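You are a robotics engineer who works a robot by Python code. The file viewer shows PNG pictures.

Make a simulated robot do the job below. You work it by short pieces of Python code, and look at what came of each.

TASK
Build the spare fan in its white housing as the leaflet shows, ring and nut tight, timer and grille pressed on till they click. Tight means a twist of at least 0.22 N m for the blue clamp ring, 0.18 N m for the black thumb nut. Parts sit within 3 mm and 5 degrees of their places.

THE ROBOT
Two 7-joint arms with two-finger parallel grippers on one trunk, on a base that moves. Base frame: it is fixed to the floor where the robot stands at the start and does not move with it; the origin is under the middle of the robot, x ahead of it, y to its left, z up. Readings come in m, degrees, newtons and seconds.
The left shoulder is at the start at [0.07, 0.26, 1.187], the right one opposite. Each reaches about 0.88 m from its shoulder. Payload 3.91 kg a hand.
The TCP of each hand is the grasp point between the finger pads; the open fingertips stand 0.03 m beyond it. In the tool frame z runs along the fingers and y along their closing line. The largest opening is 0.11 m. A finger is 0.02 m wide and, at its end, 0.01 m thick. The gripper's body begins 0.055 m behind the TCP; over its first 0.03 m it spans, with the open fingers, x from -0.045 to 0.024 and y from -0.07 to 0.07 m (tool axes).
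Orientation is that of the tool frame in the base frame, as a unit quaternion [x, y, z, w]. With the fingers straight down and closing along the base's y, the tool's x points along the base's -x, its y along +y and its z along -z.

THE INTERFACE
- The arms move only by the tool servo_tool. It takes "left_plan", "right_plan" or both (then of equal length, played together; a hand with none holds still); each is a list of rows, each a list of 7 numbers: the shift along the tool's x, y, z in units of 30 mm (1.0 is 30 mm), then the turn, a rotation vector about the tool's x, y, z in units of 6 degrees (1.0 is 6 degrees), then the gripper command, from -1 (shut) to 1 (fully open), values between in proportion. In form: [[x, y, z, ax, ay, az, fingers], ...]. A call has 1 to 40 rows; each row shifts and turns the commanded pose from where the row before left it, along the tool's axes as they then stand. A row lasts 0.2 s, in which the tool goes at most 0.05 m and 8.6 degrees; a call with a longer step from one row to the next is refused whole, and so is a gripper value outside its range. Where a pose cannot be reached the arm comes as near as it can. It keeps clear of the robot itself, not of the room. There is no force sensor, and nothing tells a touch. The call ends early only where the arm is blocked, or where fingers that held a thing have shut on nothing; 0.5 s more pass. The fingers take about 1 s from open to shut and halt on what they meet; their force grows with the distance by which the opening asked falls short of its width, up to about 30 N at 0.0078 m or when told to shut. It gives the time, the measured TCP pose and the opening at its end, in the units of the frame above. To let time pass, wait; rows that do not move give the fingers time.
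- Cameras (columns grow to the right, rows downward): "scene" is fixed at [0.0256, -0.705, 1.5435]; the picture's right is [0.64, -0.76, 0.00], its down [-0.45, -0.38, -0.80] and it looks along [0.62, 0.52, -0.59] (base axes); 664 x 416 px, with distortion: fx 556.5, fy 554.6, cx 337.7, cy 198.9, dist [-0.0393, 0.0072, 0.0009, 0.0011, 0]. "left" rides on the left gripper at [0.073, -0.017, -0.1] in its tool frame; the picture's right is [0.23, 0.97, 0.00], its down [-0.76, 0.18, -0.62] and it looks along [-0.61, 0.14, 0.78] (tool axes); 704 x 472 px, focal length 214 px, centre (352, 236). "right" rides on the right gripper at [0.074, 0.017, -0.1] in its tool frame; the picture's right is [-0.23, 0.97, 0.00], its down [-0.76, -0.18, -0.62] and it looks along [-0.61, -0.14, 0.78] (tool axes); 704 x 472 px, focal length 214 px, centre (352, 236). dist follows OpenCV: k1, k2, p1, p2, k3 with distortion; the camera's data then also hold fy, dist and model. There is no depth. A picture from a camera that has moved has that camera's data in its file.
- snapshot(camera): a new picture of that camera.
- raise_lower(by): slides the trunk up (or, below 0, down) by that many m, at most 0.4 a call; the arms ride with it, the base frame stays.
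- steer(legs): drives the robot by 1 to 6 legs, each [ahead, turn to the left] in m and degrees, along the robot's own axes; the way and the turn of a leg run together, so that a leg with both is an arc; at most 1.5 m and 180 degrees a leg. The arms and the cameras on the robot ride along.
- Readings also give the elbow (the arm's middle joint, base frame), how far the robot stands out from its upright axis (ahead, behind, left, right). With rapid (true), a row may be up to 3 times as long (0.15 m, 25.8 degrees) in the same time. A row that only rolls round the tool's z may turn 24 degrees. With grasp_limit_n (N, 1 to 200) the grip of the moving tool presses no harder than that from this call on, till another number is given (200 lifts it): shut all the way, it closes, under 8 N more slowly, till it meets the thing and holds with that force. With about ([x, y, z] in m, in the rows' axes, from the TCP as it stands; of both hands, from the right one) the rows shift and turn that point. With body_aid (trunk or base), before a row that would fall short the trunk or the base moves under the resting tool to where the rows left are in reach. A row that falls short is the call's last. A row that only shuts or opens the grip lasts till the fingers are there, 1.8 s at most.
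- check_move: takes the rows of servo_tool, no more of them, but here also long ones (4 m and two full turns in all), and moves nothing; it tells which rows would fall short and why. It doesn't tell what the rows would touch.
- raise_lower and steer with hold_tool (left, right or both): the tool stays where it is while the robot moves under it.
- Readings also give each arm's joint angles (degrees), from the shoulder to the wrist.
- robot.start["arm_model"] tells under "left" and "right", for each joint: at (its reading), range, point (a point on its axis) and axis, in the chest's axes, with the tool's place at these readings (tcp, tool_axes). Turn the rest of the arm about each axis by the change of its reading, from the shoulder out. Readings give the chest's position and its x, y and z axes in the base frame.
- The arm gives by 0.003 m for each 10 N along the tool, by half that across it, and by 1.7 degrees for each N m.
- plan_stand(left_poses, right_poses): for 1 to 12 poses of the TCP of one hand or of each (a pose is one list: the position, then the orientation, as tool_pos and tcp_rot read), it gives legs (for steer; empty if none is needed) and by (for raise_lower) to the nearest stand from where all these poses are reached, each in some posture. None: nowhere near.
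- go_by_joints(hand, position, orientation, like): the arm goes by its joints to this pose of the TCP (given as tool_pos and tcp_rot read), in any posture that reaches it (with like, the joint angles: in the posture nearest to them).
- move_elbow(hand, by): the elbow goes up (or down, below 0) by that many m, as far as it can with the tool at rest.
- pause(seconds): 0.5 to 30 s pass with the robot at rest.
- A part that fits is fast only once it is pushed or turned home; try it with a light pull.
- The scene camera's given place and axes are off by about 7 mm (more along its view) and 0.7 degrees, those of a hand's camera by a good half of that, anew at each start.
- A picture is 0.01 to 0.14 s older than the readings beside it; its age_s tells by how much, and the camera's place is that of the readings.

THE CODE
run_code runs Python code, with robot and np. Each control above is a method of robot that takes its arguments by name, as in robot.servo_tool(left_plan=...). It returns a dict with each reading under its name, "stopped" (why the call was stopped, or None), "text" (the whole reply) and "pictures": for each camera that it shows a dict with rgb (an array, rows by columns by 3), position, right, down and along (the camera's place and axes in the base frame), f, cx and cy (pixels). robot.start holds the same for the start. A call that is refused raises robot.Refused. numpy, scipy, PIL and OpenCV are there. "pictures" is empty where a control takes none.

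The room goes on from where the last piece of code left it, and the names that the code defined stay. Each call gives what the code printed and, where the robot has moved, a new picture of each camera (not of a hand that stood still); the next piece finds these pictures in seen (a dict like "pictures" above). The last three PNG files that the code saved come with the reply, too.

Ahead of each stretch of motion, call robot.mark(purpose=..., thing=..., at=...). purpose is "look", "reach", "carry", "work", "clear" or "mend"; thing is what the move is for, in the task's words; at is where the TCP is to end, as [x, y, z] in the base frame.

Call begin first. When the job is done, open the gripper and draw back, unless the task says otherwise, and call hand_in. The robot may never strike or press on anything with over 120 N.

Request:
begin()

```text
The code runs in /workdir/runs/start0.
time: 0.0
left_tool_pos: [0.552, 0.3118, 1.1385]
left_tcp_rot: [0.001, 1.0, 0.0, 0.0]
left_gripper_width: 0.1102
left_joint angles: [130.9, 30.7, -121.7, 87.8, -83.6, 34.5, 139.2]
left_elbow: [0.3395, 0.4314, 1.3958]
right_tool_pos: [0.3594, -0.1404, 1.1841]
right_tcp_rot: [0.001, 1.0, 0.0, 0.0]
right_gripper_width: 0.1095
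right_joint angles: [131.7, 24.5, -84.4, 126.3, -83.6, 43.9, -163.7]
right_elbow: [0.3347, -0.387, 1.4299]
trunk travel left (down, up): [-0.697, 0.243]
robot x, y, heading: [0.0016, -0.0, 0.1]
stands out: [0.605, 0.284, 0.514, 0.451]
chest position: [0.0011, -0.0005, 1.1865]
chest axes: [[1.0, 0.0, -0.0002], [0.0, 1.0, -0.0001], [0.0002, 0.0001, 1.0]]
at 0 s; pictures: scene, right, left
```

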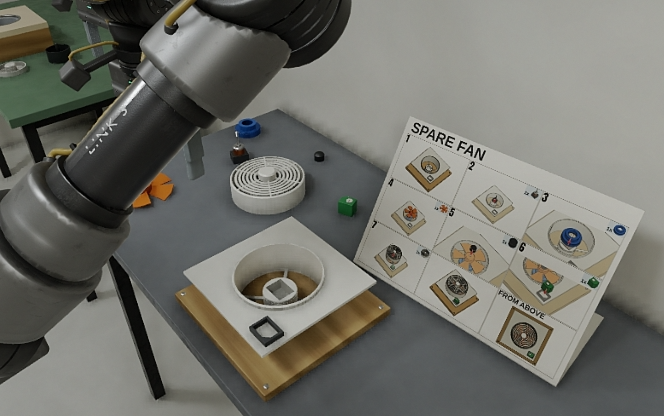

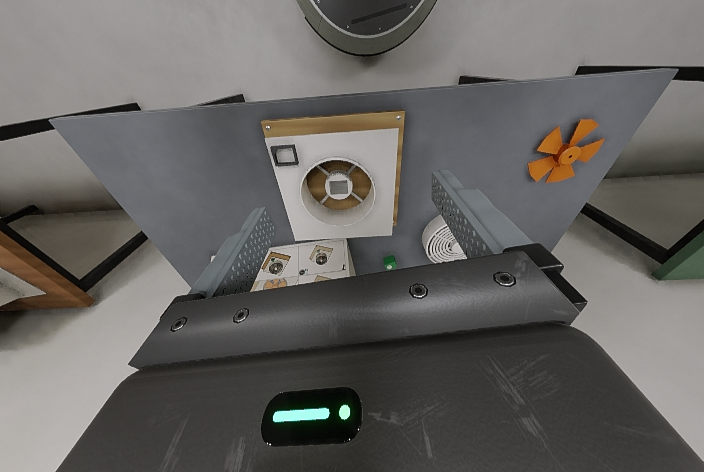

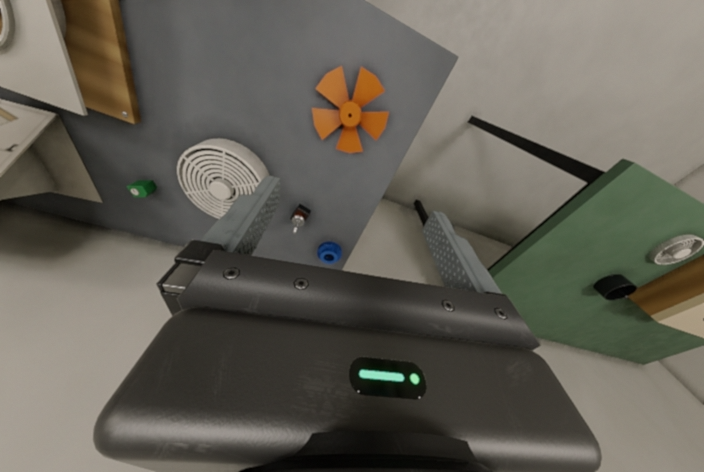

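```python
import numpy as np, cv2, os
from PIL import Image
print(robot.start.keys())
P=robot.start['pictures']
for k,v in P.items():
    print(k,{a:(b if a!='rgb' else b.shape) for a,b in v.items()})
def zoom(p,x0,y0,x1,y1,s,name):
    im=p['rgb'] if isinstance(p,dict) else p
    c=cv2.resize(im[y0:y1,x0:x1],None,fx=s,fy=s,interpolation=cv2.INTER_CUBIC)
    Image.fromarray(c).save(name)
zoom(P['scene'],345,105,655,395,4,'a.png')
zoom(P['scene'],120,100,400,410,4,'b.png')
print(robot.start['arm_model'])
print(os.getcwd(), os.listdir('.'))
```

```text
dict_keys(['stopped', 'text', 'time', 'left_tool_pos', 'left_tcp_rot', 'left_gripper_width', 'left_joint angles', 'left_elbow', 'right_tool_pos', 'right_tcp_rot', 'right_gripper_width', 'right_joint angles', 'right_elbow', 'trunk travel left (down, up)', 'robot x, y, heading', 'stands out', 'chest position', 'chest axes', 'pictures', 'arm_model'])
scene {'position': array([ 0.0256, -0.705 ,  1.5435]), 'right': array([ 0.6447, -0.7644,  0.    ]), 'down': array([-0.4539, -0.3828, -0.8046]), 'along': array([ 0.6151,  0.5187, -0.5938]), 'f': 556.5, 'cx': 337.7, 'cy': 198.9, 'fy': 554.6, 'dist': array([-0.0393,  0.0072,  0.0009,  0.0011,  0.    ]), 'model': 'radial', 'age_s': 0.122, 'rgb': (416, 664, 3)}
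right {'position': array([ 0.286 , -0.1241,  1.2846]), 'right': array([2.270e-01, 9.739e-01, 7.000e-04]), 'down': array([ 0.7619, -0.178 ,  0.6228]), 'along': array([ 0.6066, -0.1409, -0.7824]), 'f': 214.5, 'cx': 352.0, 'cy': 236.0, 'age_s': 0.112, 'rgb': (472, 704, 3)}
left {'position': array([0.4801, 0.2936, 1.2388]), 'right': array([-2.265e-01,  9.741e-01, -2.000e-04]), 'down': array([0.7623, 0.1774, 0.6223]), 'along': array([ 0.6063,  0.1408, -0.7827]), 'f': 214.5, 'cx': 352.0, 'cy': 236.0, 'age_s': 0.108, 'rgb': (472, 704, 3)}
{'left': {'at': [130.88, 30.7, -121.7, 87.79, -83.65, 34.52, 139.19], 'range': [[-66.0, 170.0], [-23.0, 147.0], [-147.0, 147.0], [2.0, 144.0], [-84.0, 84.0], [-115.0, 115.0], [-172.0, 172.0]], 'point': [[0.0698, 0.1877, 0.0001], [0.0698, 0.2601, 0.0001], [0.1436, 0.318, 0.064], [0.3366, 0.4306, 0.2096], [0.5177, 0.2822, 0.206], [0.551, 0.311, 0.1422], [0.551, 0.311, 0.0872]], 'axis': [[0.0, -1.0, -0.0001], [-0.6547, 0.0, 0.7559], [-0.65, -0.5106, -0.5629], [0.3541, 0.4519, -0.8188], [-0.6235, -0.5385, -0.5669], [-0.6536, 0.7569, -0.0001], [-0.0001, 0.0, 1.0]], 'slides': [False, False, False, False, False, False, False], 'tcp': [0.551, 0.311, -0.0478], 'tool_axes': [[-1.0, 0.0, -0.0001], [0.0, 1.0, 0.0], [0.0001, 0.0, -1.0]]}, 'right': {'at': [131.7, 24.46, -84.44, 126.29, -83.65, 43.89, -163.67], 'range': [[-66.0, 170.0], [-23.0, 147.0], [-147.0, 147.0], [2.0, 144.0], [-84.0, 84.0], [-115.0, 115.0], [-172.0, 172.0]], 'point': [[0.0698, -0.1879, 0.0001], [0.0698, -0.2602, 0.0001], [0.1469, -0.3072, 0.0688], [0.3345, -0.3888, 0.24], [0.3081, -0.1562, 0.2432], [0.3596, -0.141, 0.1873], [0.3596, -0.141, 0.1323]], 'axis': [[0.0, -1.0, -0.0001], [0.6654, 0.0, -0.7465], [0.6795, -0.4141, 0.6057], [-0.6922, -0.0882, 0.7163], [0.6916, 0.2024, 0.6933],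 [-0.2814, 0.9596, 0.0007], [0.0, 0.0007, -1.0]], 'slides': [False, False, False, False, False, False, False], 'tcp': [0.3596, -0.1409, -0.0027], 'tool_axes': [[-1.0, -0.0003, 0.0], [-0.0003, 1.0, 0.0007], [0.0, 0.0007, -1.0]]}}
/workdir/runs/start0 ['now.json', '.link', '.new', 'a.png', '.mark', '.shown', 'printed.txt', 'pics', 'b.png']
at 0 s; pictures: a.png, b.png
```

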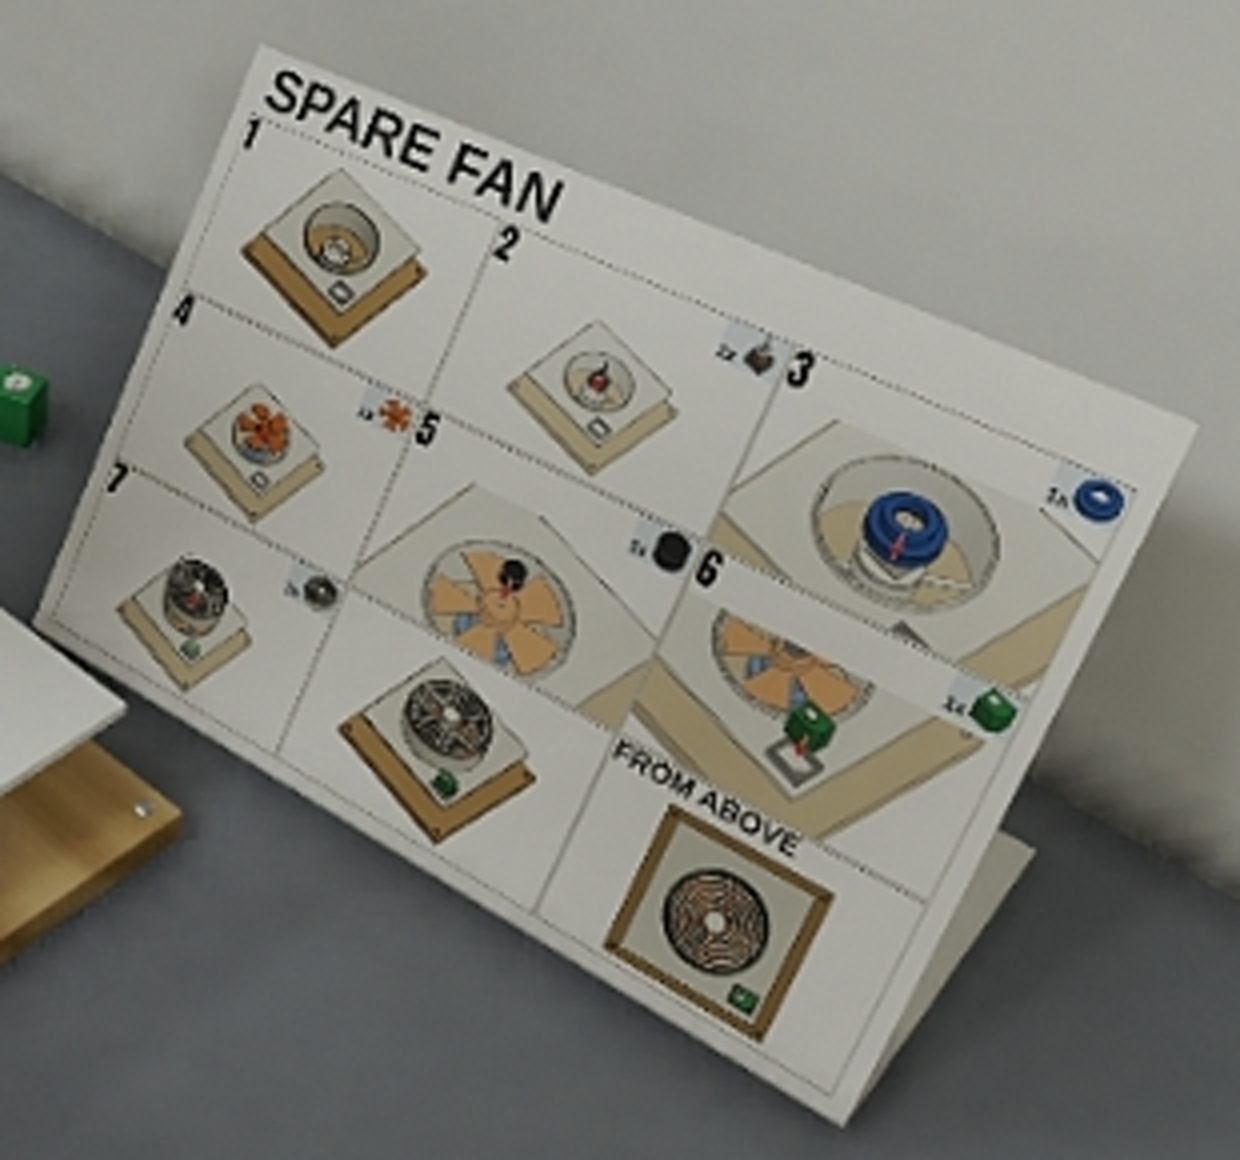

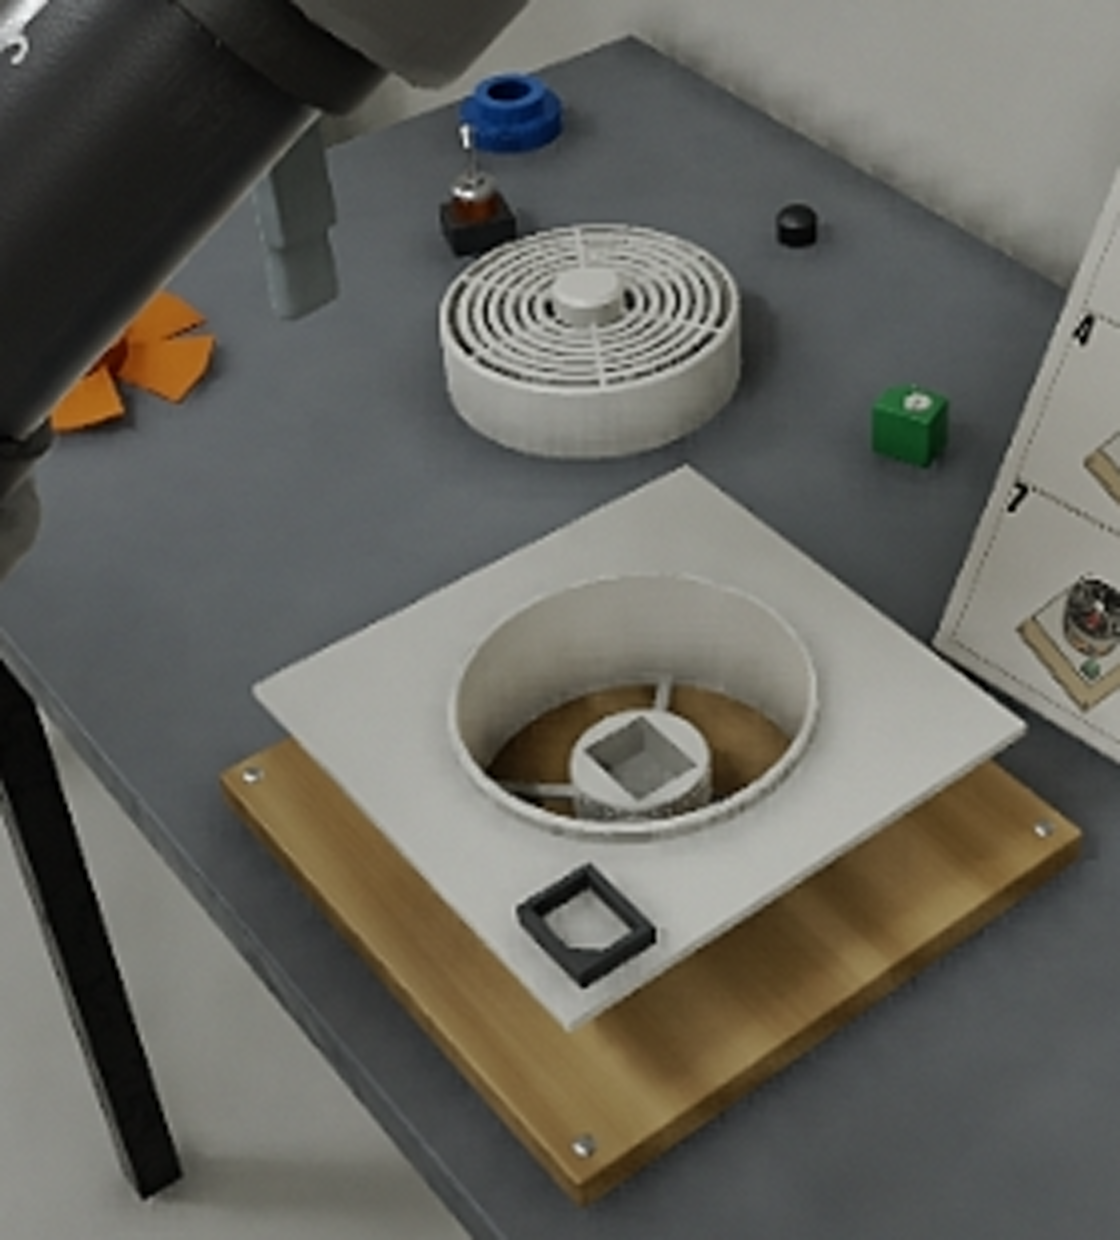

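```python
def snap(cam,n=1):
    acc=None
    for i in range(n):
        r=robot.snapshot(camera=cam)
        p=r['pictures'][cam]
        acc=p['rgb'].astype(float) if acc is None else acc+p['rgb']
    p=dict(p); p['rgb']=(acc/n).round().astype(np.uint8); p['r']=r
    return p
S0=snap('scene',6); L0=snap('left',6); R0=snap('right',6)
print(S0['r']['text'])
def zoom(p,x0,y0,x1,y1,s,name,gain=1.0,gamma=1.0):
    im=p['rgb'] if isinstance(p,dict) else p
    c=cv2.resize(im[y0:y1,x0:x1],None,fx=s,fy=s,interpolation=cv2.INTER_CUBIC)
    c=np.clip(255*(np.clip(c.astype(float)*gain,0,255)/255)**gamma,0,255).astype(np.uint8)
    Image.fromarray(c).save(name)
zoom(R0,240,100,480,300,5,'a.png')
zoom(L0,110,50,410,280,4,'b.png')
# rectify leaflet
src=np.float32([[410,116.5],[644,210.5],[556.5,386],[353.7,260]])
dst=np.float32([[0,0],[1600,0],[1600,1200],[0,1200]])
H=cv2.getPerspectiveTransform(src,dst)
Image.fromarray(cv2.warpPerspective(S0['rgb'],H,(1600,1200),flags=cv2.INTER_CUBIC)).save('c.png')
```

```text
taken
at 0 s; pictures: a.png, b.png, c.png
```

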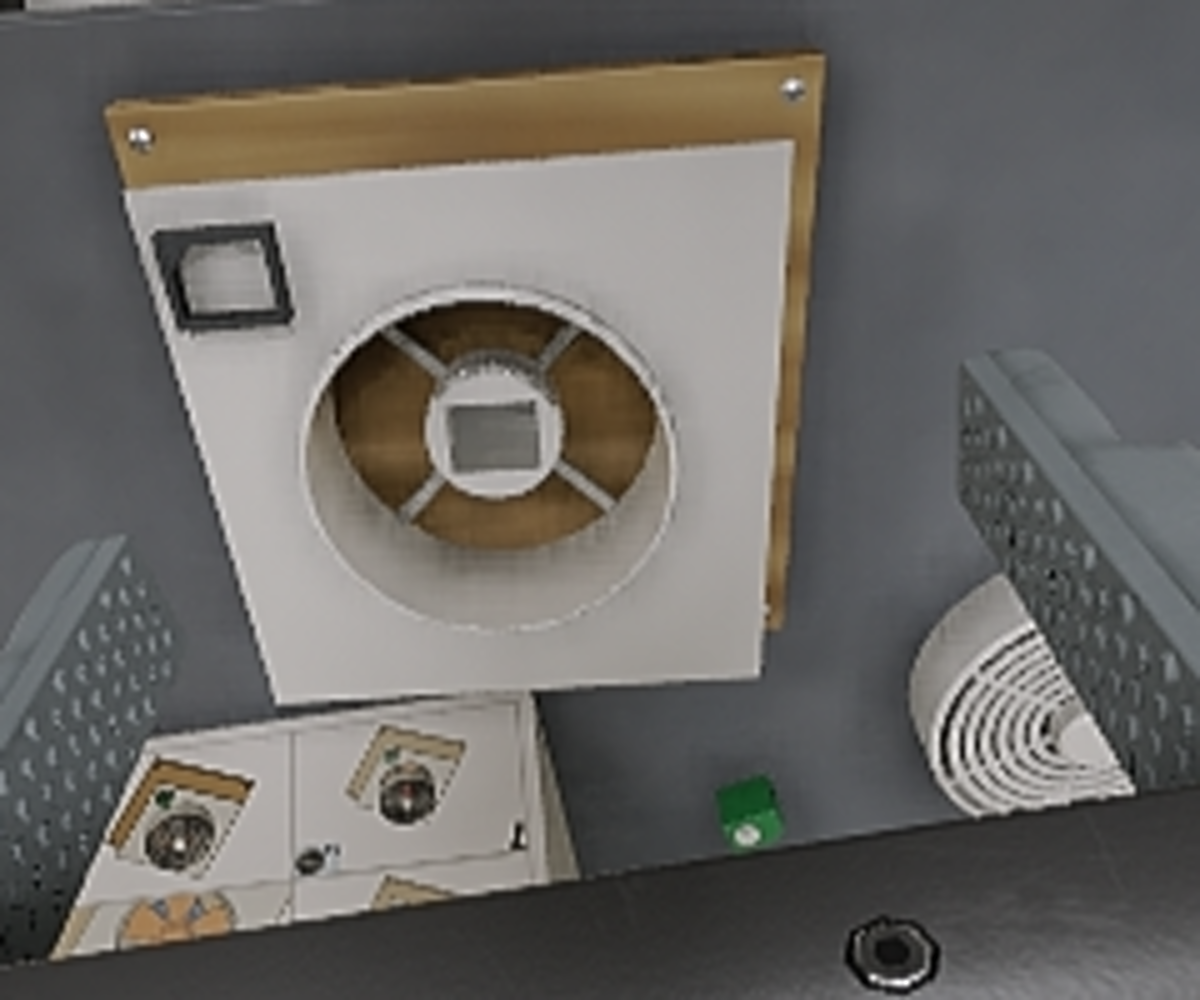

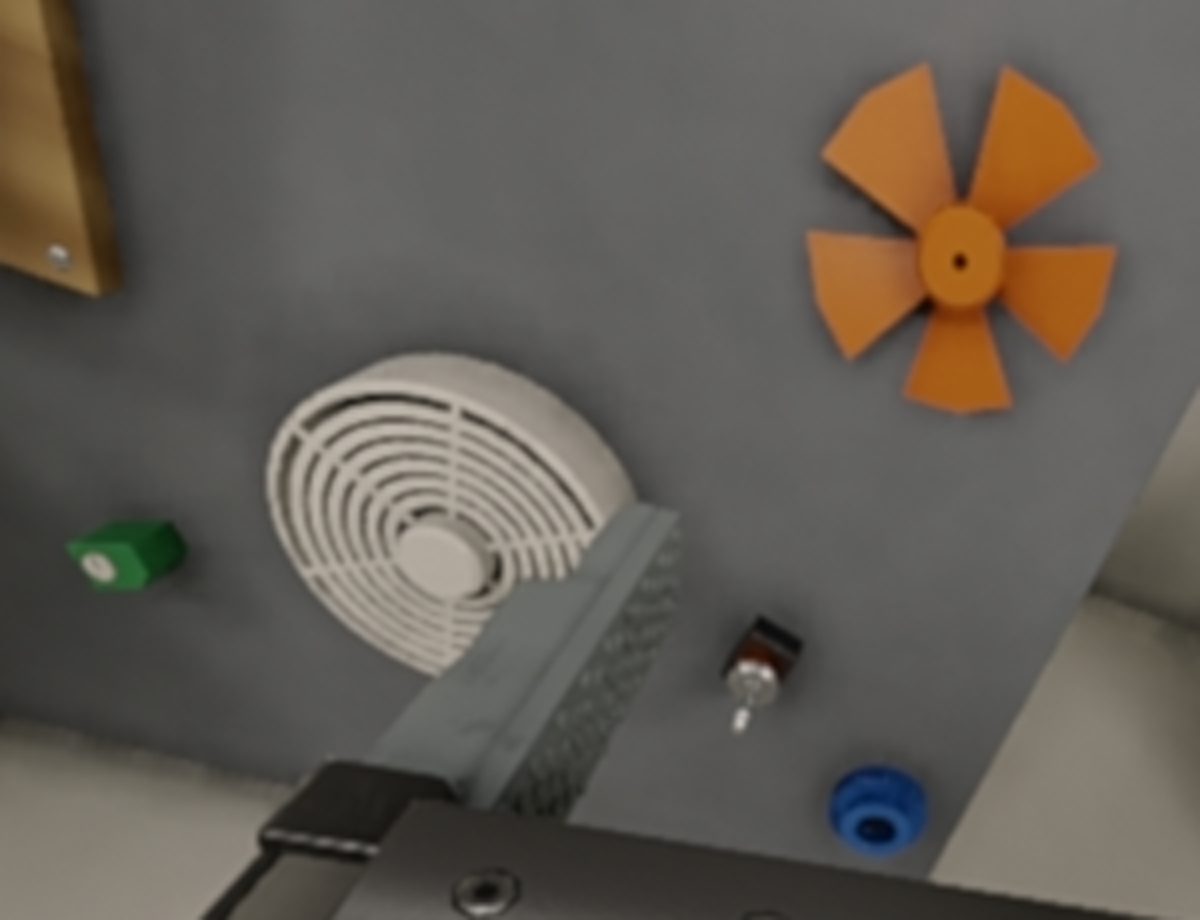

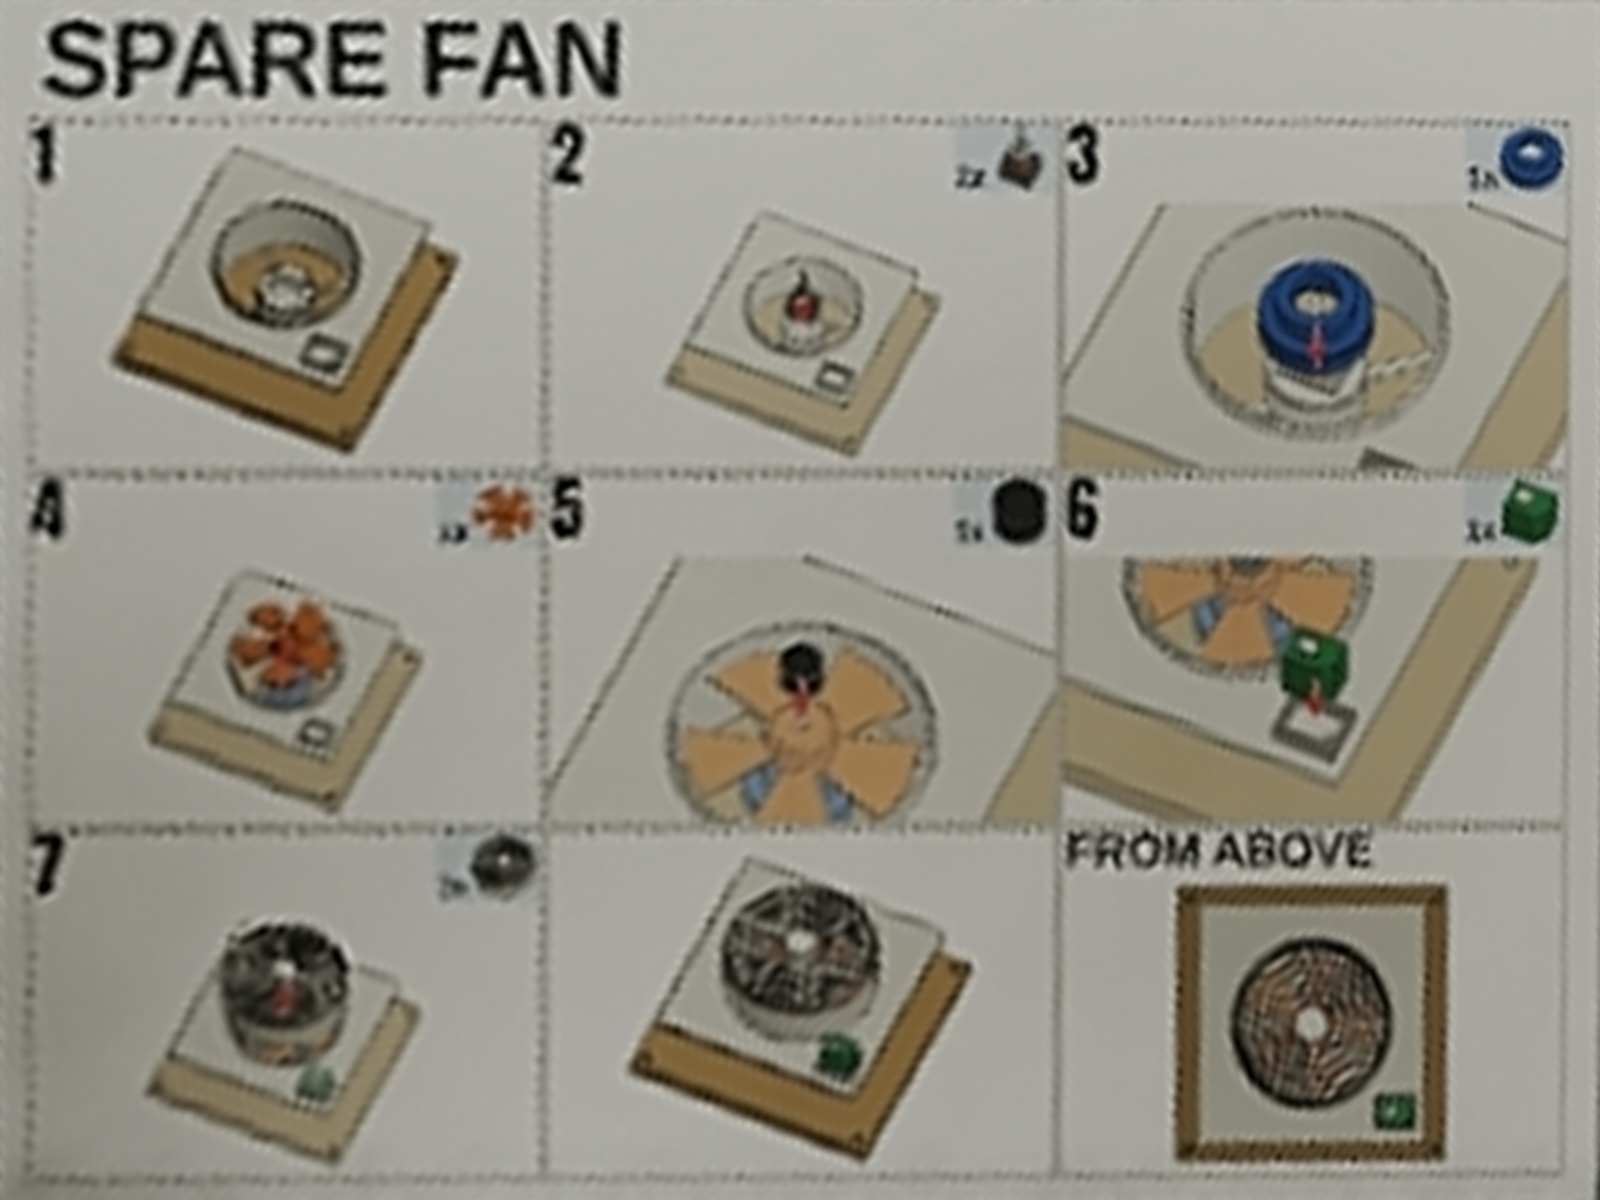

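```python
from scipy.spatial.transform import Rotation as Rot
from scipy.optimize import least_squares
np.set_printoptions(precision=4,suppress=True,linewidth=150)
def Kof(p): return np.array([[p['f'],0,p['cx']],[0,p.get('fy',p['f']),p['cy']],[0,0,1.]])
def Rof(p):
    M=np.array([p['right'],p['down'],p['along']],float).T
    u,s,vt=np.linalg.svd(M); return u@vt
def ray(p,u,v):
    d=p.get('dist',None)
    if d is None: xy=np.array([(u-p['cx'])/p['f'],(v-p['cy'])/p['f']])
    else: xy=cv2.undistortPoints(np.array([[[u,v]]],float),Kof(p),np.array(d,float))[0,0]
    r=Rof(p)@np.array([xy[0],xy[1],1]); return np.array(p['position'],float),r/np.linalg.norm(r)
def proj(p,X):
    X=np.atleast_2d(np.array(X,float)); c=(X-p['position'])@Rof(p)
    d=p.get('dist',None)
    if d is None: return np.c_[c[:,0]/c[:,2]*p['f']+p['cx'],c[:,1]/c[:,2]*p['f']+p['cy']]
    return cv2.projectPoints(c,np.zeros(3),np.zeros(3),Kof(p),np.array(d,float))[0][:,0]
def onz(p,u,v,z):
    o,r=ray(p,u,v); return o+r*(z-o[2])/r[2]
def tri(*obs):
    A=np.zeros((3,3));b=np.zeros(3);rs=[]
    for p,u,v in obs:
        o,r=ray(p,u,v);M=np.eye(3)-np.outer(r,r);A+=M;b+=M@o;rs.append((o,M))
    X=np.linalg.solve(A,b); return X,np.array([np.linalg.norm(M@(X-o)) for o,M in rs])
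def zp(x0,y0,s): return lambda u,v:(x0+(u+.5)/s-.5,y0+(v+.5)/s-.5)
s_=zp(120,100,4); r_=zp(240,100,5); l_=zp(110,50,4)
print('screw near right',tri((S0,*s_(583,1146)),(R0,*r_(141,139))))
print('screw near left',tri((S0,*s_(252,774)),(R0,*r_(792,90))))
print('plate nr',tri((S0,*s_(570,1020)),(R0,*r_(124,190))))
print('plate nl',tri((S0,*s_(253,686)),(R0,*r_(795,140))))
print('plate fl',tri((S0,*s_(686,465)),(R0,*r_(759,677)),(L0,85.5,114)))
print('plate fr',tri((S0,*s_(1026,724)),(R0,*r_(277,704))))
print('sock',tri((S0,*s_(641,758)),(R0,*r_(495,436))))
print('timer dial',tri((S0,*s_(917,401)),(R0,*r_(746,834)),(L0,*l_(98,567))))
print('grille top',tri((S0,*s_(588,286)),(L0,*l_(436,560))))
print('shaft top',tri((S0,*s_(465,128)),(L0,*l_(739,727))))
print('ring top',tri((S0,*s_(509,90)),(L0,*l_(876,829))))
```

```text
screw near right (array([ 0.3384, -0.3027,  0.8296]), array([0.0023, 0.0023]))
screw near left (array([ 0.3768, -0.0561,  0.832 ]), array([0.0037, 0.0037]))
plate nr (array([ 0.346 , -0.2934,  0.8877]), array([0.0012, 0.0012]))
plate nl (array([ 0.3812, -0.0651,  0.8875]), array([0.003, 0.003]))
plate fl (array([ 0.6245, -0.0925,  0.8703]), array([0.009 , 0.0112, 0.0061]))
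plate fr (array([ 0.5708, -0.3295,  0.8911]), array([0.0019, 0.0019]))
sock (array([ 0.4764, -0.1977,  0.8578]), array([0.0021, 0.0021]))
timer dial (array([ 0.781 , -0.1107,  0.8291]), array([0.009 , 0.0127, 0.0071]))
grille top (array([0.7191, 0.0855, 0.8567]), array([0.0031, 0.0031]))
shaft top (array([0.767 , 0.2386, 0.8822]), array([0.0036, 0.0036]))
ring top (array([0.872 , 0.3229, 0.834 ]), array([0.0024, 0.0024]))
at 0 s; pictures: none, as the robot has not moved
```

```python
print('table corner',tri((R0,677.5,68.5),(L0,458,57.5)))
print('rotor',tri((R0,571,157),(L0,*l_(960,261))))
zt=0.81
for n,p,u,v in [('c1',R0,49,118.5),('c2',R0,677.5,68.5),('far',S0,*s_(630,36)),('nut',S0,*s_(797,234)),('leaf L',S0,353.7,260),('leaf R',S0,556.5,386),('leaf back',S0,603.5,317),('timer',S0,*s_(910,448)),('motor',S0,*s_(478,238)),('ring',S0,*s_(511,128))]:
    print(n,onz(p,u,v,zt))
print('base front',onz(R0,368,55,0.25),onz(R0,368,55,0.05))
AM=robot.start['arm_model']
def fk(hand,q,full=False):
    m=AM[hand]; R=np.eye(3); t=np.zeros(3); pts=[]
    for i in range(7):
        a=np.array(m['axis'][i]);a/=np.linalg.norm(a);p=np.array(m['point'][i])
        pts.append(R@p+t)
        Ri=cv2.Rodrigues(a*np.radians(q[i]-m['at'][i]))[0]
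        t=R@(p-Ri@p)+t; R=R@Ri
    P=R@np.array(m['tcp'])+t; A=R@np.array(m['tool_axes']).T
    return (P,A,pts) if full else (P,A)
for h in AM:
    P,A,pts=fk(h,np.zeros(7),True); print(h,P,A,np.array(pts),sep='\n')
qd=[0,1,0,0]
poses=[[0.476,-0.197,0.89]+qd,[0.872,0.323,0.85]+qd,[0.767,0.239,0.87]+qd,[0.89,0.07,0.84]+qd,[0.781,-0.11,0.85]+qd,[0.38,-0.27,0.93]+qd,[0.55,0.35,0.85]+qd]
print(robot.plan_stand(left_poses=poses))
print(robot.plan_stand(right_poses=poses))
```

```text
table corner (array([0.4291, 0.4618, 0.7803]), array([0.0018, 0.0018]))
rotor (array([0.5468, 0.305 , 0.8125]), array([0.0003, 0.0003]))
c1 [ 0.2305 -0.723   0.81  ]
c2 [0.4193 0.4285 0.81  ]
far [1.0069 0.3489 0.81  ]
nut [0.8854 0.0809 0.81  ]
leaf L [ 0.6529 -0.2164  0.81  ]
leaf R [ 0.6313 -0.6326  0.81  ]
leaf back [ 0.8181 -0.6395  0.81  ]
timer [ 0.7631 -0.1096  0.81  ]
motor [0.7554 0.2283 0.81  ]
ring [0.8618 0.315  0.81  ]
base front [ 0.2707 -0.0592  0.25  ] [ 0.2678 -0.0467  0.05  ]
left
[ 0.0699  0.2602 -0.8779]
[[-1.      0.0001  0.0002]
 [ 0.0001  1.      0.0003]
 [-0.0002  0.0003 -1.    ]]
[[ 0.0698  0.1877  0.0001]
 [ 0.0698  0.2601  0.0001]
 [ 0.0698  0.2601 -0.1134]
 [ 0.1008  0.2601 -0.3783]
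 [ 0.0699  0.2602 -0.6104]
 [ 0.0698  0.2601 -0.6879]
 [ 0.0698  0.2601 -0.7429]]
right
[ 0.07   -0.2601 -0.8779]
[[-1.     -0.0001  0.0001]
 [-0.0001  1.      0.0002]
 [-0.0001  0.0002 -1.    ]]
[[ 0.0698 -0.1879  0.0001]
 [ 0.0698 -0.2602  0.0001]
 [ 0.0698 -0.2602 -0.1134]
 [ 0.1009 -0.2601 -0.3783]
 [ 0.0699 -0.2601 -0.6104]
 [ 0.07   -0.2602 -0.6879]
 [ 0.07   -0.2601 -0.7429]]
{'stopped': None, 'text': 'legs: [[0.0, -26.6], [0.1677, 0.0], [0.0, -3.4]]\nby: -0.1', 'legs': [[0.0, -26.6], [0.1677, 0.0], [0.0, -3.4]], 'by': -0.1, 'pictures': {}}
{'stopped': None, 'text': 'legs: [[0.0, 45.0], [0.2121, 0.0], [0.0, 15.0]]\nby: 0.0', 'legs': [[0.0, 45.0], [0.2121, 0.0], [0.0, 15.0]], 'by': 0.0, 'pictures': {}}
at 0 s; pictures: scene
```

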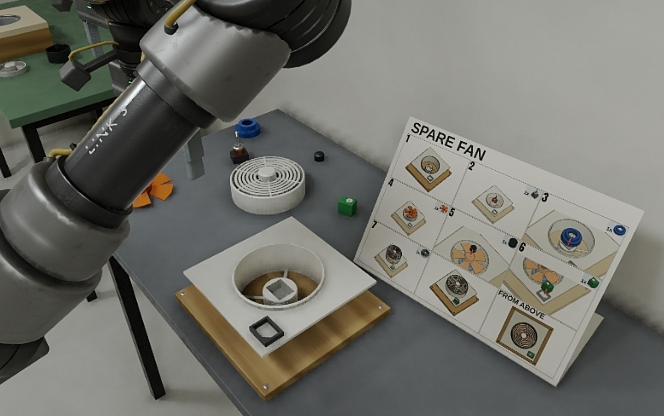

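```python
for i in range(3):
    p=snap('left'); print(repr(p['position']),p['right'],p['along'],list(p['r'].keys()))
print([float(x) for x in robot.start['left_tool_pos']],[float(x) for x in robot.start['left_tcp_rot']])
print(np.abs(snap('left')['rgb'].astype(int)-snap('left')['rgb']).mean())
def Rz(a): 
    a=np.radians(a); return np.array([[np.cos(a),-np.sin(a),0],[np.sin(a),np.cos(a),0],[0,0,1]])
RD=np.diag([-1.,1,-1])
def down(yaw): return Rz(yaw)@RD
def ik(hand,P,A,stand,q0=None,w=1e-5):
    x,y,hd,zc=stand
    Pc=Rz(-hd)@(np.array(P)-[x,y,zc]); Ac=Rz(-hd)@A
    rg=np.array(AM[hand]['range']); q0=np.clip(np.array(AM[hand]['at'] if q0 is None else q0,float),rg[:,0]+.1,rg[:,1]-.1)
    def f(q):
        p,a=fk(hand,q); return np.r_[p-Pc,0.2*Rot.from_matrix(a@Ac.T).as_rotvec(),w*(q-q0)]
    s=least_squares(f,q0,bounds=(rg[:,0],rg[:,1]),x_scale=50,max_nfev=60)
    return s.x,np.linalg.norm(s.fun[:6])
T={'hous':[0.478,-0.195,0.89],'hous hi':[0.478,-0.195,1.02],'ring':[0.875,0.325,0.84],'ringhi':[0.875,0.325,0.92],'motor':[0.768,0.24,0.86],'nut':[0.90,0.09,0.83],'timer':[0.775,-0.105,0.84],'tsock':[0.38,-0.27,0.93],'rotor':[0.547,0.305,0.84]}
for st in [(0.12,-0.03,-28,1.187),(0.12,-0.03,-28,1.25)]:
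    print(st)
    for n,P_ in T.items():
        q,e=ik('left',P_,down(-9),st); print('  ',n,q.round(0),round(e,4))
```

```text
array([0.4801, 0.2936, 1.2388]) [-0.2265  0.9741 -0.0002] [ 0.6063  0.1408 -0.7827] ['stopped', 'text', 'taken', 'pictures']
array([0.4801, 0.2936, 1.2388]) [-0.2265  0.9741 -0.0002] [ 0.6063  0.1408 -0.7827] ['stopped', 'text', 'taken', 'pictures']
array([0.4801, 0.2936, 1.2388]) [-0.2265  0.9741 -0.0002] [ 0.6063  0.1408 -0.7827] ['stopped', 'text', 'taken', 'pictures']
[0.552, 0.3118, 1.1385] [0.001, 1.0, 0.0, 0.0]
10.872082851823318
(0.12, -0.03, -28, 1.187)
   hous [ 83.   7. -91.  90. -84.   8. 172.] 0.1061
   hous hi [ 113.   -5. -108.   83.  -84.   43.  172.] 0.1136
   ring [ 100.   56. -142.   56.  -55.   28.  115.] 0.0
   ringhi [ 113.   57. -145.   59.  -65.   28.  112.] 0.0
   motor [ 111.   66. -136.   96.  -63.    6.  137.] 0.0
   nut [  93.   32. -134.   49.  -57.   28.  134.] 0.0
   timer [  95.   20. -121.   72.  -63.   13.  163.] 0.0
   tsock [  97.  -23. -105.   64.  -84.   32.  172.] 0.1262
   rotor [ 114.  100. -132.  137.  -80.  -16.  146.] 0.0
(0.12, -0.03, -28, 1.25)
   hous [ 69.  11. -84.  93. -84.  -9. 172.] 0.0898
   hous hi [  99.    1. -100.   86.  -84.   27.  172.] 0.1145
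   ring [  89.   53. -139.   50.  -47.   29.  117.] 0.0
   ringhi [ 103.   56. -142.   57.  -57.   28.  114.] 0.0
   motor [ 101.   63. -136.   92.  -53.    4.  137.] 0.0
   nut [  85.   28. -136.   41.  -50.   31.  135.] 0.0
   timer [  88.   18. -122.   66.  -59.   11.  160.] 0.0
   tsock [  85.  -23. -103.   60.  -84.   19.  172.] 0.1173
   rotor [ 107.   93. -146.  129.  -59.  -24.  138.] 0.0
at 0 s; pictures: none, as the robot has not moved
```

```python
for st in [(0.12,-0.03,-28,1.187),(0.12,-0.03,-28,1.25),(0.13,-0.03,-24,1.22)]:
    print(st)
    for n,P_ in T.items():
        q,e=ik('left',P_,down(-99),st,[110,30,-120,90,-70,20,60]); print('  ',n,q.round(0),round(e,4),(Rz(st[2])@fk('left',q,True)[2][3]+[st[0],st[1],st[3]]).round(2))
zoom(S0,215,108,275,172,14,'a.png',1.6)
zoom(S0,325,185,370,225,20,'b.png',1.6)
zoom(S0,240,270,310,355,14,'c.png',1.2)
```

```text
(0.12, -0.03, -28, 1.187)
   hous [  99.    1. -109.  115.  -69.    1.  131.] 0.0 [ 0.62 -0.03  1.24]
   hous hi [ 116.    4. -100.  118.  -71.   19.  134.] 0.0 [ 0.61 -0.    1.35]
   ring [ 100.   56. -143.   56.  -54.   28.   26.] 0.0 [0.65 0.33 1.2 ]
   ringhi [ 113.   57. -145.   59.  -65.   28.   22.] 0.0 [0.64 0.34 1.25]
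   motor [ 108.   67. -131.   96.  -65.    5.   46.] 0.0 [0.61 0.39 1.22]
   nut [  94.   32. -136.   50.  -55.   29.   45.] 0.0 [0.68 0.17 1.19]
   timer [  95.   20. -121.   72.  -63.   13.   73.] 0.0 [0.68 0.09 1.2 ]
   tsock [ 103.  -16. -101.  106.  -73.    8.  141.] 0.0 [ 0.55 -0.12  1.26]
   rotor [ 101.   98. -122.  137.  -76.  -16.   56.] 0.0 [0.46 0.51 1.17]
(0.12, -0.03, -28, 1.25)
   hous [  91.   -0. -112.  110.  -68.   -6.  127.] 0.0 [ 0.62 -0.04  1.25]
   hous hi [ 108.    2. -104.  118.  -70.   10.  134.] 0.0 [ 0.62 -0.02  1.36]
   ring [  89.   53. -141.   50.  -45.   30.   29.] 0.0 [0.65 0.31 1.22]
   ringhi [ 103.   56. -143.   57.  -57.   28.   25.] 0.0 [0.65 0.33 1.28]
   motor [  99.   64. -133.   91.  -55.    3.   46.] 0.0 [0.62 0.37 1.26]
   nut [  85.   28. -136.   41.  -50.   31.   45.] 0.0 [0.68 0.15 1.2 ]
   timer [  88.   18. -122.   66.  -59.   11.   70.] 0.0 [0.67 0.08 1.22]
   tsock [  94.  -17. -106.  102.  -72.    0.  138.] 0.0 [ 0.55 -0.12  1.27]
   rotor [  95.   93. -135.  129.  -57.  -24.   48.] 0.0 [0.49 0.5  1.23]
(0.13, -0.03, -24, 1.22)
   hous [  95.   -4. -110.  109.  -69.   -2.  127.] 0.0 [ 0.62 -0.03  1.24]
   hous hi [ 111.   -2. -101.  115.  -71.   15.  132.] 0.0 [ 0.61 -0.    1.35]
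   ring [  94.   49. -141.   53.  -50.   29.   28.] 0.0 [0.65 0.32 1.21]
   ringhi [ 106.   51. -143.   58.  -60.   29.   25.] 0.0 [0.64 0.34 1.27]
   motor [ 102.   60. -131.   93.  -59.    4.   48.] 0.0 [0.62 0.38 1.24]
   nut [  89.   24. -137.   43.  -53.   32.   45.] 0.0 [0.68 0.16 1.19]
   timer [  91.   13. -122.   65.  -61.   13.   71.] 0.0 [0.67 0.08 1.21]
   tsock [  98.  -22. -103.  101.  -73.    5.  137.] 0.0 [ 0.54 -0.11  1.26]
   rotor [  99.   88. -132.  133.  -65.  -21.   55.] 0.0 [0.49 0.51 1.21]
at 0 s; pictures: a.png, b.png, c.png
```

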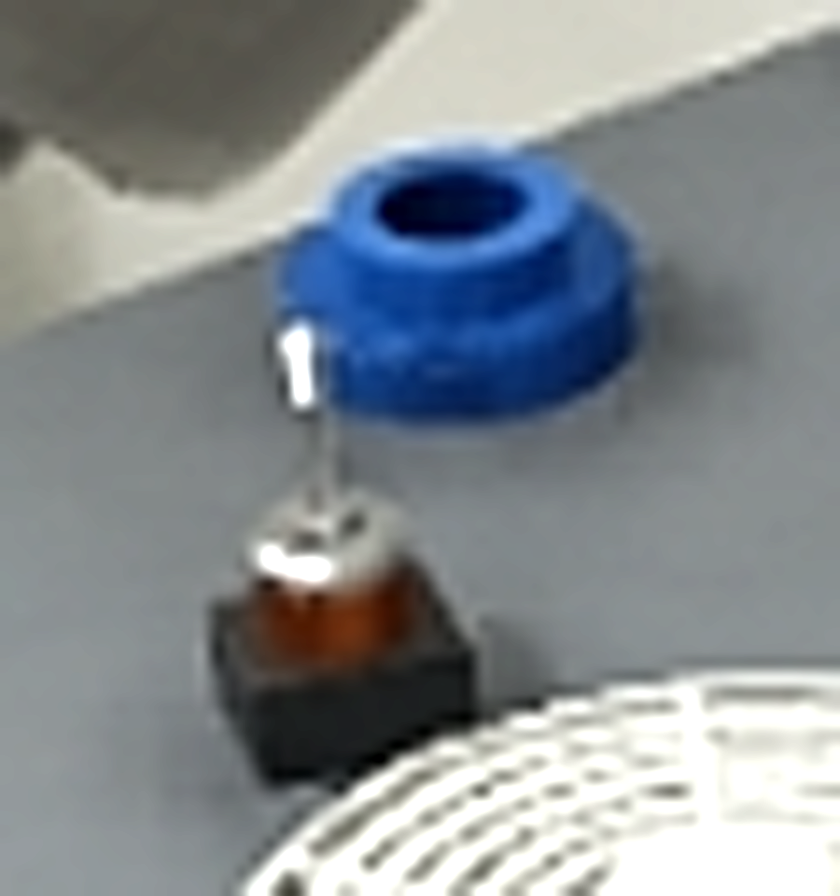

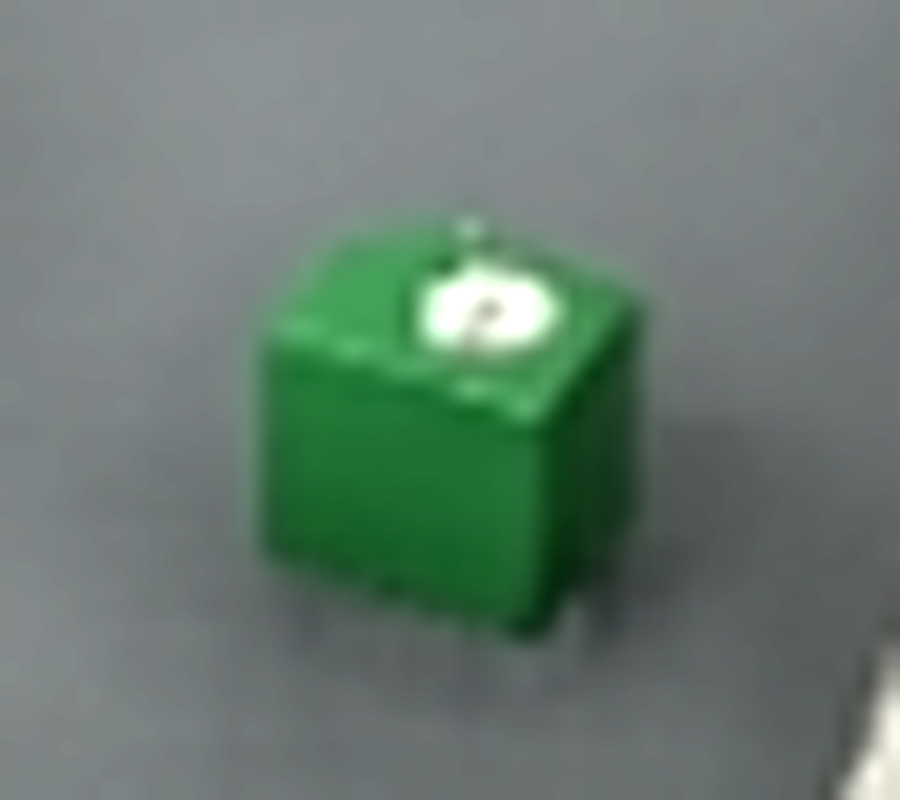

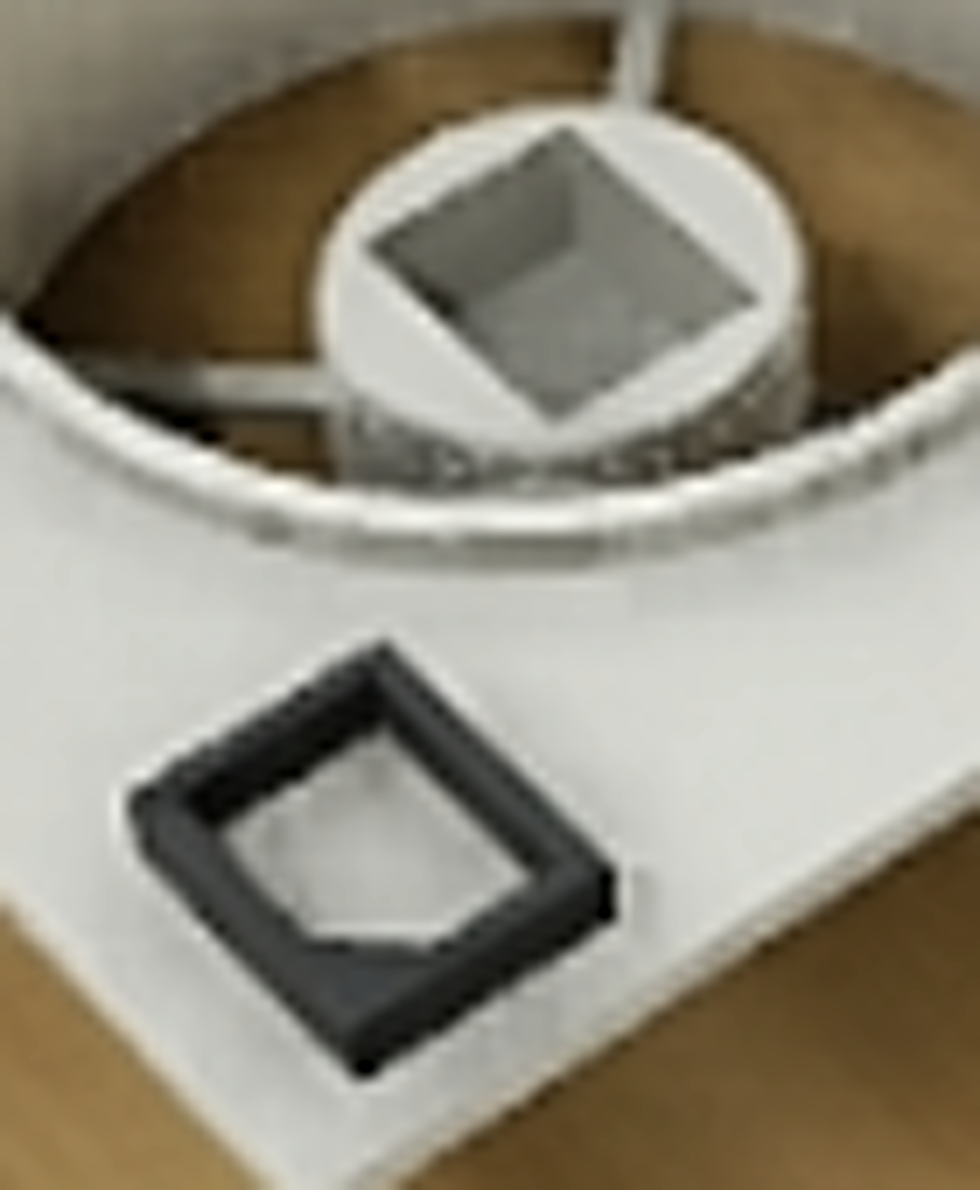

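```python
zt=0.797
a=onz(S0,353.7,260,zt);b=onz(S0,556.5,386,zt);d=(b-a)/np.linalg.norm(b-a)
o,r=ray(S0,410,116.5);t=(a-o)@d/(r@d);print(a,b,'top left',o+r*t)
o,r=ray(S0,644,210.5);t=(b-o)@d/(r@d);print('top right',o+r*t)
st=(0.131,-0.032,-28,1.187)
def frame(z,xhint):
    z=np.array(z,float);z/=np.linalg.norm(z);x=np.array(xhint,float);x-=z*(x@z);x/=np.linalg.norm(x);return np.c_[x,np.cross(z,x),z]
def tob(st,p): return Rz(st[2])@p+[st[0],st[1],st[3]]
Ar=frame([1,0.05,-0.15],[0,0,1]);Pr=np.array([0.40,-0.51,0.95])
for q0 in ([-20,40,0,110,0,0,0],[-20,40,0,110,0,0,-160],[0,70,-30,110,-30,0,-60]):
    q,e=ik('right',Pr,Ar,st,q0);print(q.round(0),e,[tob(st,x).round(2) for x in fk('right',q,True)[2][3:6]])
q,e=ik('right',Pr,Ar,st,[0,70,-30,110,-30,0,-60])
for s in np.linspace(0,1,9):
    qq=np.array(AM['right']['at'])*(1-s)+q*s;P_,A_,pts=fk('right',qq,True);print(tob(st,P_).round(3),(Rz(-28)@A_[:,2]).round(2),tob(st,pts[3]).round(2))
print(proj(S0,[tob(st,x) for x in fk('right',q,True)[2]]+[Pr]))
```

```text
[ 0.664  -0.2078  0.797 ] [ 0.642  -0.6314  0.797 ] top left [ 0.8134 -0.2155  1.0563]
top right [ 0.7746 -0.6382  1.0691]
[ -15.   52.   -3.  133.  -12.  -15. -129.] 5.758051110660706e-06 [array([-0.1 , -0.54,  0.95]), array([ 0.14, -0.54,  0.98]), array([ 0.21, -0.52,  0.98])]
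[ -15.   53.   -4.  133.  -12.  -15. -129.] 2.5992712338428194e-06 [array([-0.1 , -0.55,  0.96]), array([ 0.14, -0.54,  0.98]), array([ 0.21, -0.52,  0.98])]
[ -13.   59.  -12.  133.   -2.  -15. -129.] 4.555129286550778e-06 [array([-0.09, -0.57,  0.98]), array([ 0.14, -0.54,  0.98]), array([ 0.21, -0.52,  0.98])]
[ 0.382 -0.325  1.184] [ 0.  0. -1.] [ 0.24 -0.53  1.43]
[ 0.405 -0.28   1.14 ] [ 0.    0.36 -0.93] [ 0.27 -0.58  1.33]
[ 0.422 -0.244  1.121] [ 0.04  0.67 -0.74] [ 0.28 -0.61  1.23]
[ 0.442 -0.235  1.115] [ 0.16  0.87 -0.47] [ 0.25 -0.63  1.13]
[ 0.463 -0.256  1.107] [ 0.36  0.91 -0.2 ] [ 0.2  -0.63  1.05]
[ 0.477 -0.305  1.085] [ 0.59  0.8  -0.02] [ 0.13 -0.62  0.99]
[ 0.474 -0.371  1.046] [0.81 0.59 0.03] [ 0.05 -0.6   0.96]
[ 0.448 -0.443  0.997] [ 0.95  0.32 -0.02] [-0.03 -0.58  0.96]
[ 0.4  -0.51  0.95] [ 0.99  0.05 -0.15] [-0.09 -0.57  0.98]
[[  0.4991 273.9623]
 [ -6.5296 330.8161]
 [ -8.3822 479.1384]
 [ 47.9786 926.3509]
 [277.1339 578.6588]
 [316.2407 499.2548]
 [348.6029 461.6779]
 [412.5759 387.0824]]
at 0 s; pictures: none, as the robot has not moved
```

```python
qpark=q.copy()
robot.mark(purpose='reach',thing='motor',at=[0.765,-0.016,1.138])
r=robot.steer(legs=[[0.136,-28]]);print(r['text']);last=r
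L1=snap('left',4);R1=snap('right',4)
robot.mark(purpose='look',thing='white housing',at=Pr.tolist())
r=robot.go_by_joints(hand='right',position=Pr.tolist(),orientation=Rot.from_matrix(Ar).as_quat().tolist(),like=qpark.tolist());print(r['text']);last=r
L2=snap('left',6);R2=snap('right',6);S2=snap('scene',6)
```

```text
time: 2.2
left_tool_pos: [0.7616, -0.0099, 1.1389]
left_tcp_rot: [0.236, 0.972, 0.0, -0.001]
left_gripper_width: 0.1102
left_joint angles: [130.8, 30.7, -121.7, 87.7, -83.7, 34.5, 139.1]
left_elbow: [0.6265, 0.1947, 1.398]
right_tool_pos: [0.3838, -0.3235, 1.1829]
right_tcp_rot: [0.236, 0.972, 0.001, 0.0]
right_gripper_width: 0.1095
right_joint angles: [131.7, 24.5, -84.4, 126.4, -83.6, 43.9, -163.6]
right_elbow: [0.2469, -0.5318, 1.426]
trunk travel left (down, up): [-0.697, 0.243]
robot x, y, heading: [0.1267, -0.0324, -27.6]
stands out: [0.607, 0.284, 0.513, 0.452]
chest position: [0.1301, -0.0312, 1.1866]
chest axes: [[0.8876, -0.4607, -0.001], [0.4607, 0.8876, 0.0006], [0.0006, -0.001, 1.0]]
time: 7.5
left_tool_pos: [0.7616, -0.0091, 1.1384]
left_tcp_rot: [0.236, 0.972, -0.001, 0.0]
left_gripper_width: 0.1102
left_joint angles: [130.9, 30.7, -121.7, 87.7, -83.7, 34.5, 139.1]
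left_elbow: [0.6265, 0.1947, 1.398]
right_tool_pos: [0.3998, -0.5114, 0.9503]
right_tcp_rot: [0.756, 0.02, 0.654, -0.016]
right_gripper_width: 0.1095
right_joint angles: [-14.1, 59.5, -11.5, 132.7, -1.2, -14.8, -128.9]
right_elbow: [-0.0936, -0.5706, 0.9871]
trunk travel left (down, up): [-0.697, 0.243]
robot x, y, heading: [0.1266, -0.0324, -27.6]
stands out: [0.606, 0.284, 0.513, 0.667]
chest position: [0.1291, -0.032, 1.186]
chest axes: [[0.8875, -0.4608, -0.0001], [0.4608, 0.8875, 0.0001], [0.0001, -0.0002, 1.0]]
at 8 s; pictures: scene, right, left
```

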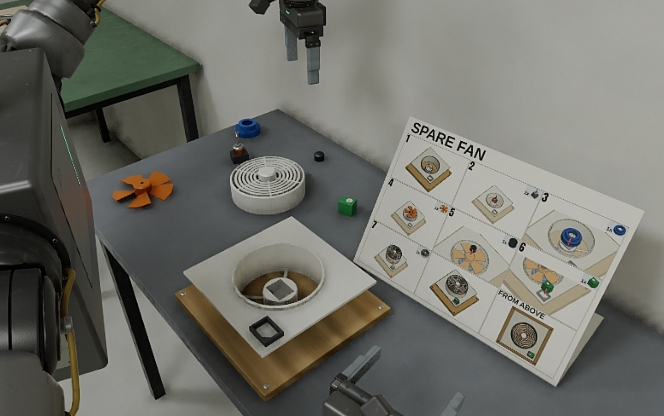

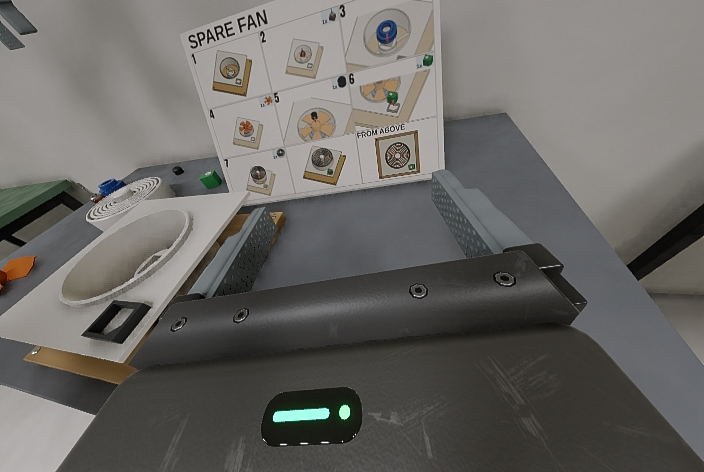

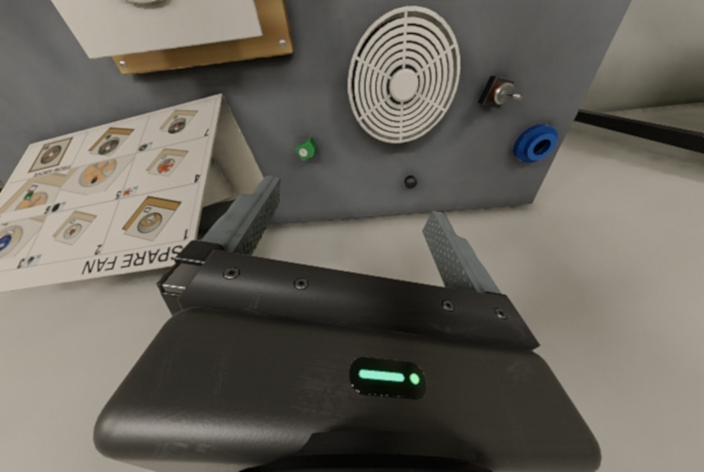

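```python
zoom(L2,60,0,360,220,5,'a.png',1.2)
zoom(L2,330,0,630,220,5,'b.png',1.3)
zoom(R2,0,140,300,400,5,'c.png',1.2)
```

```text
at 8 s; pictures: a.png, b.png, c.png
```

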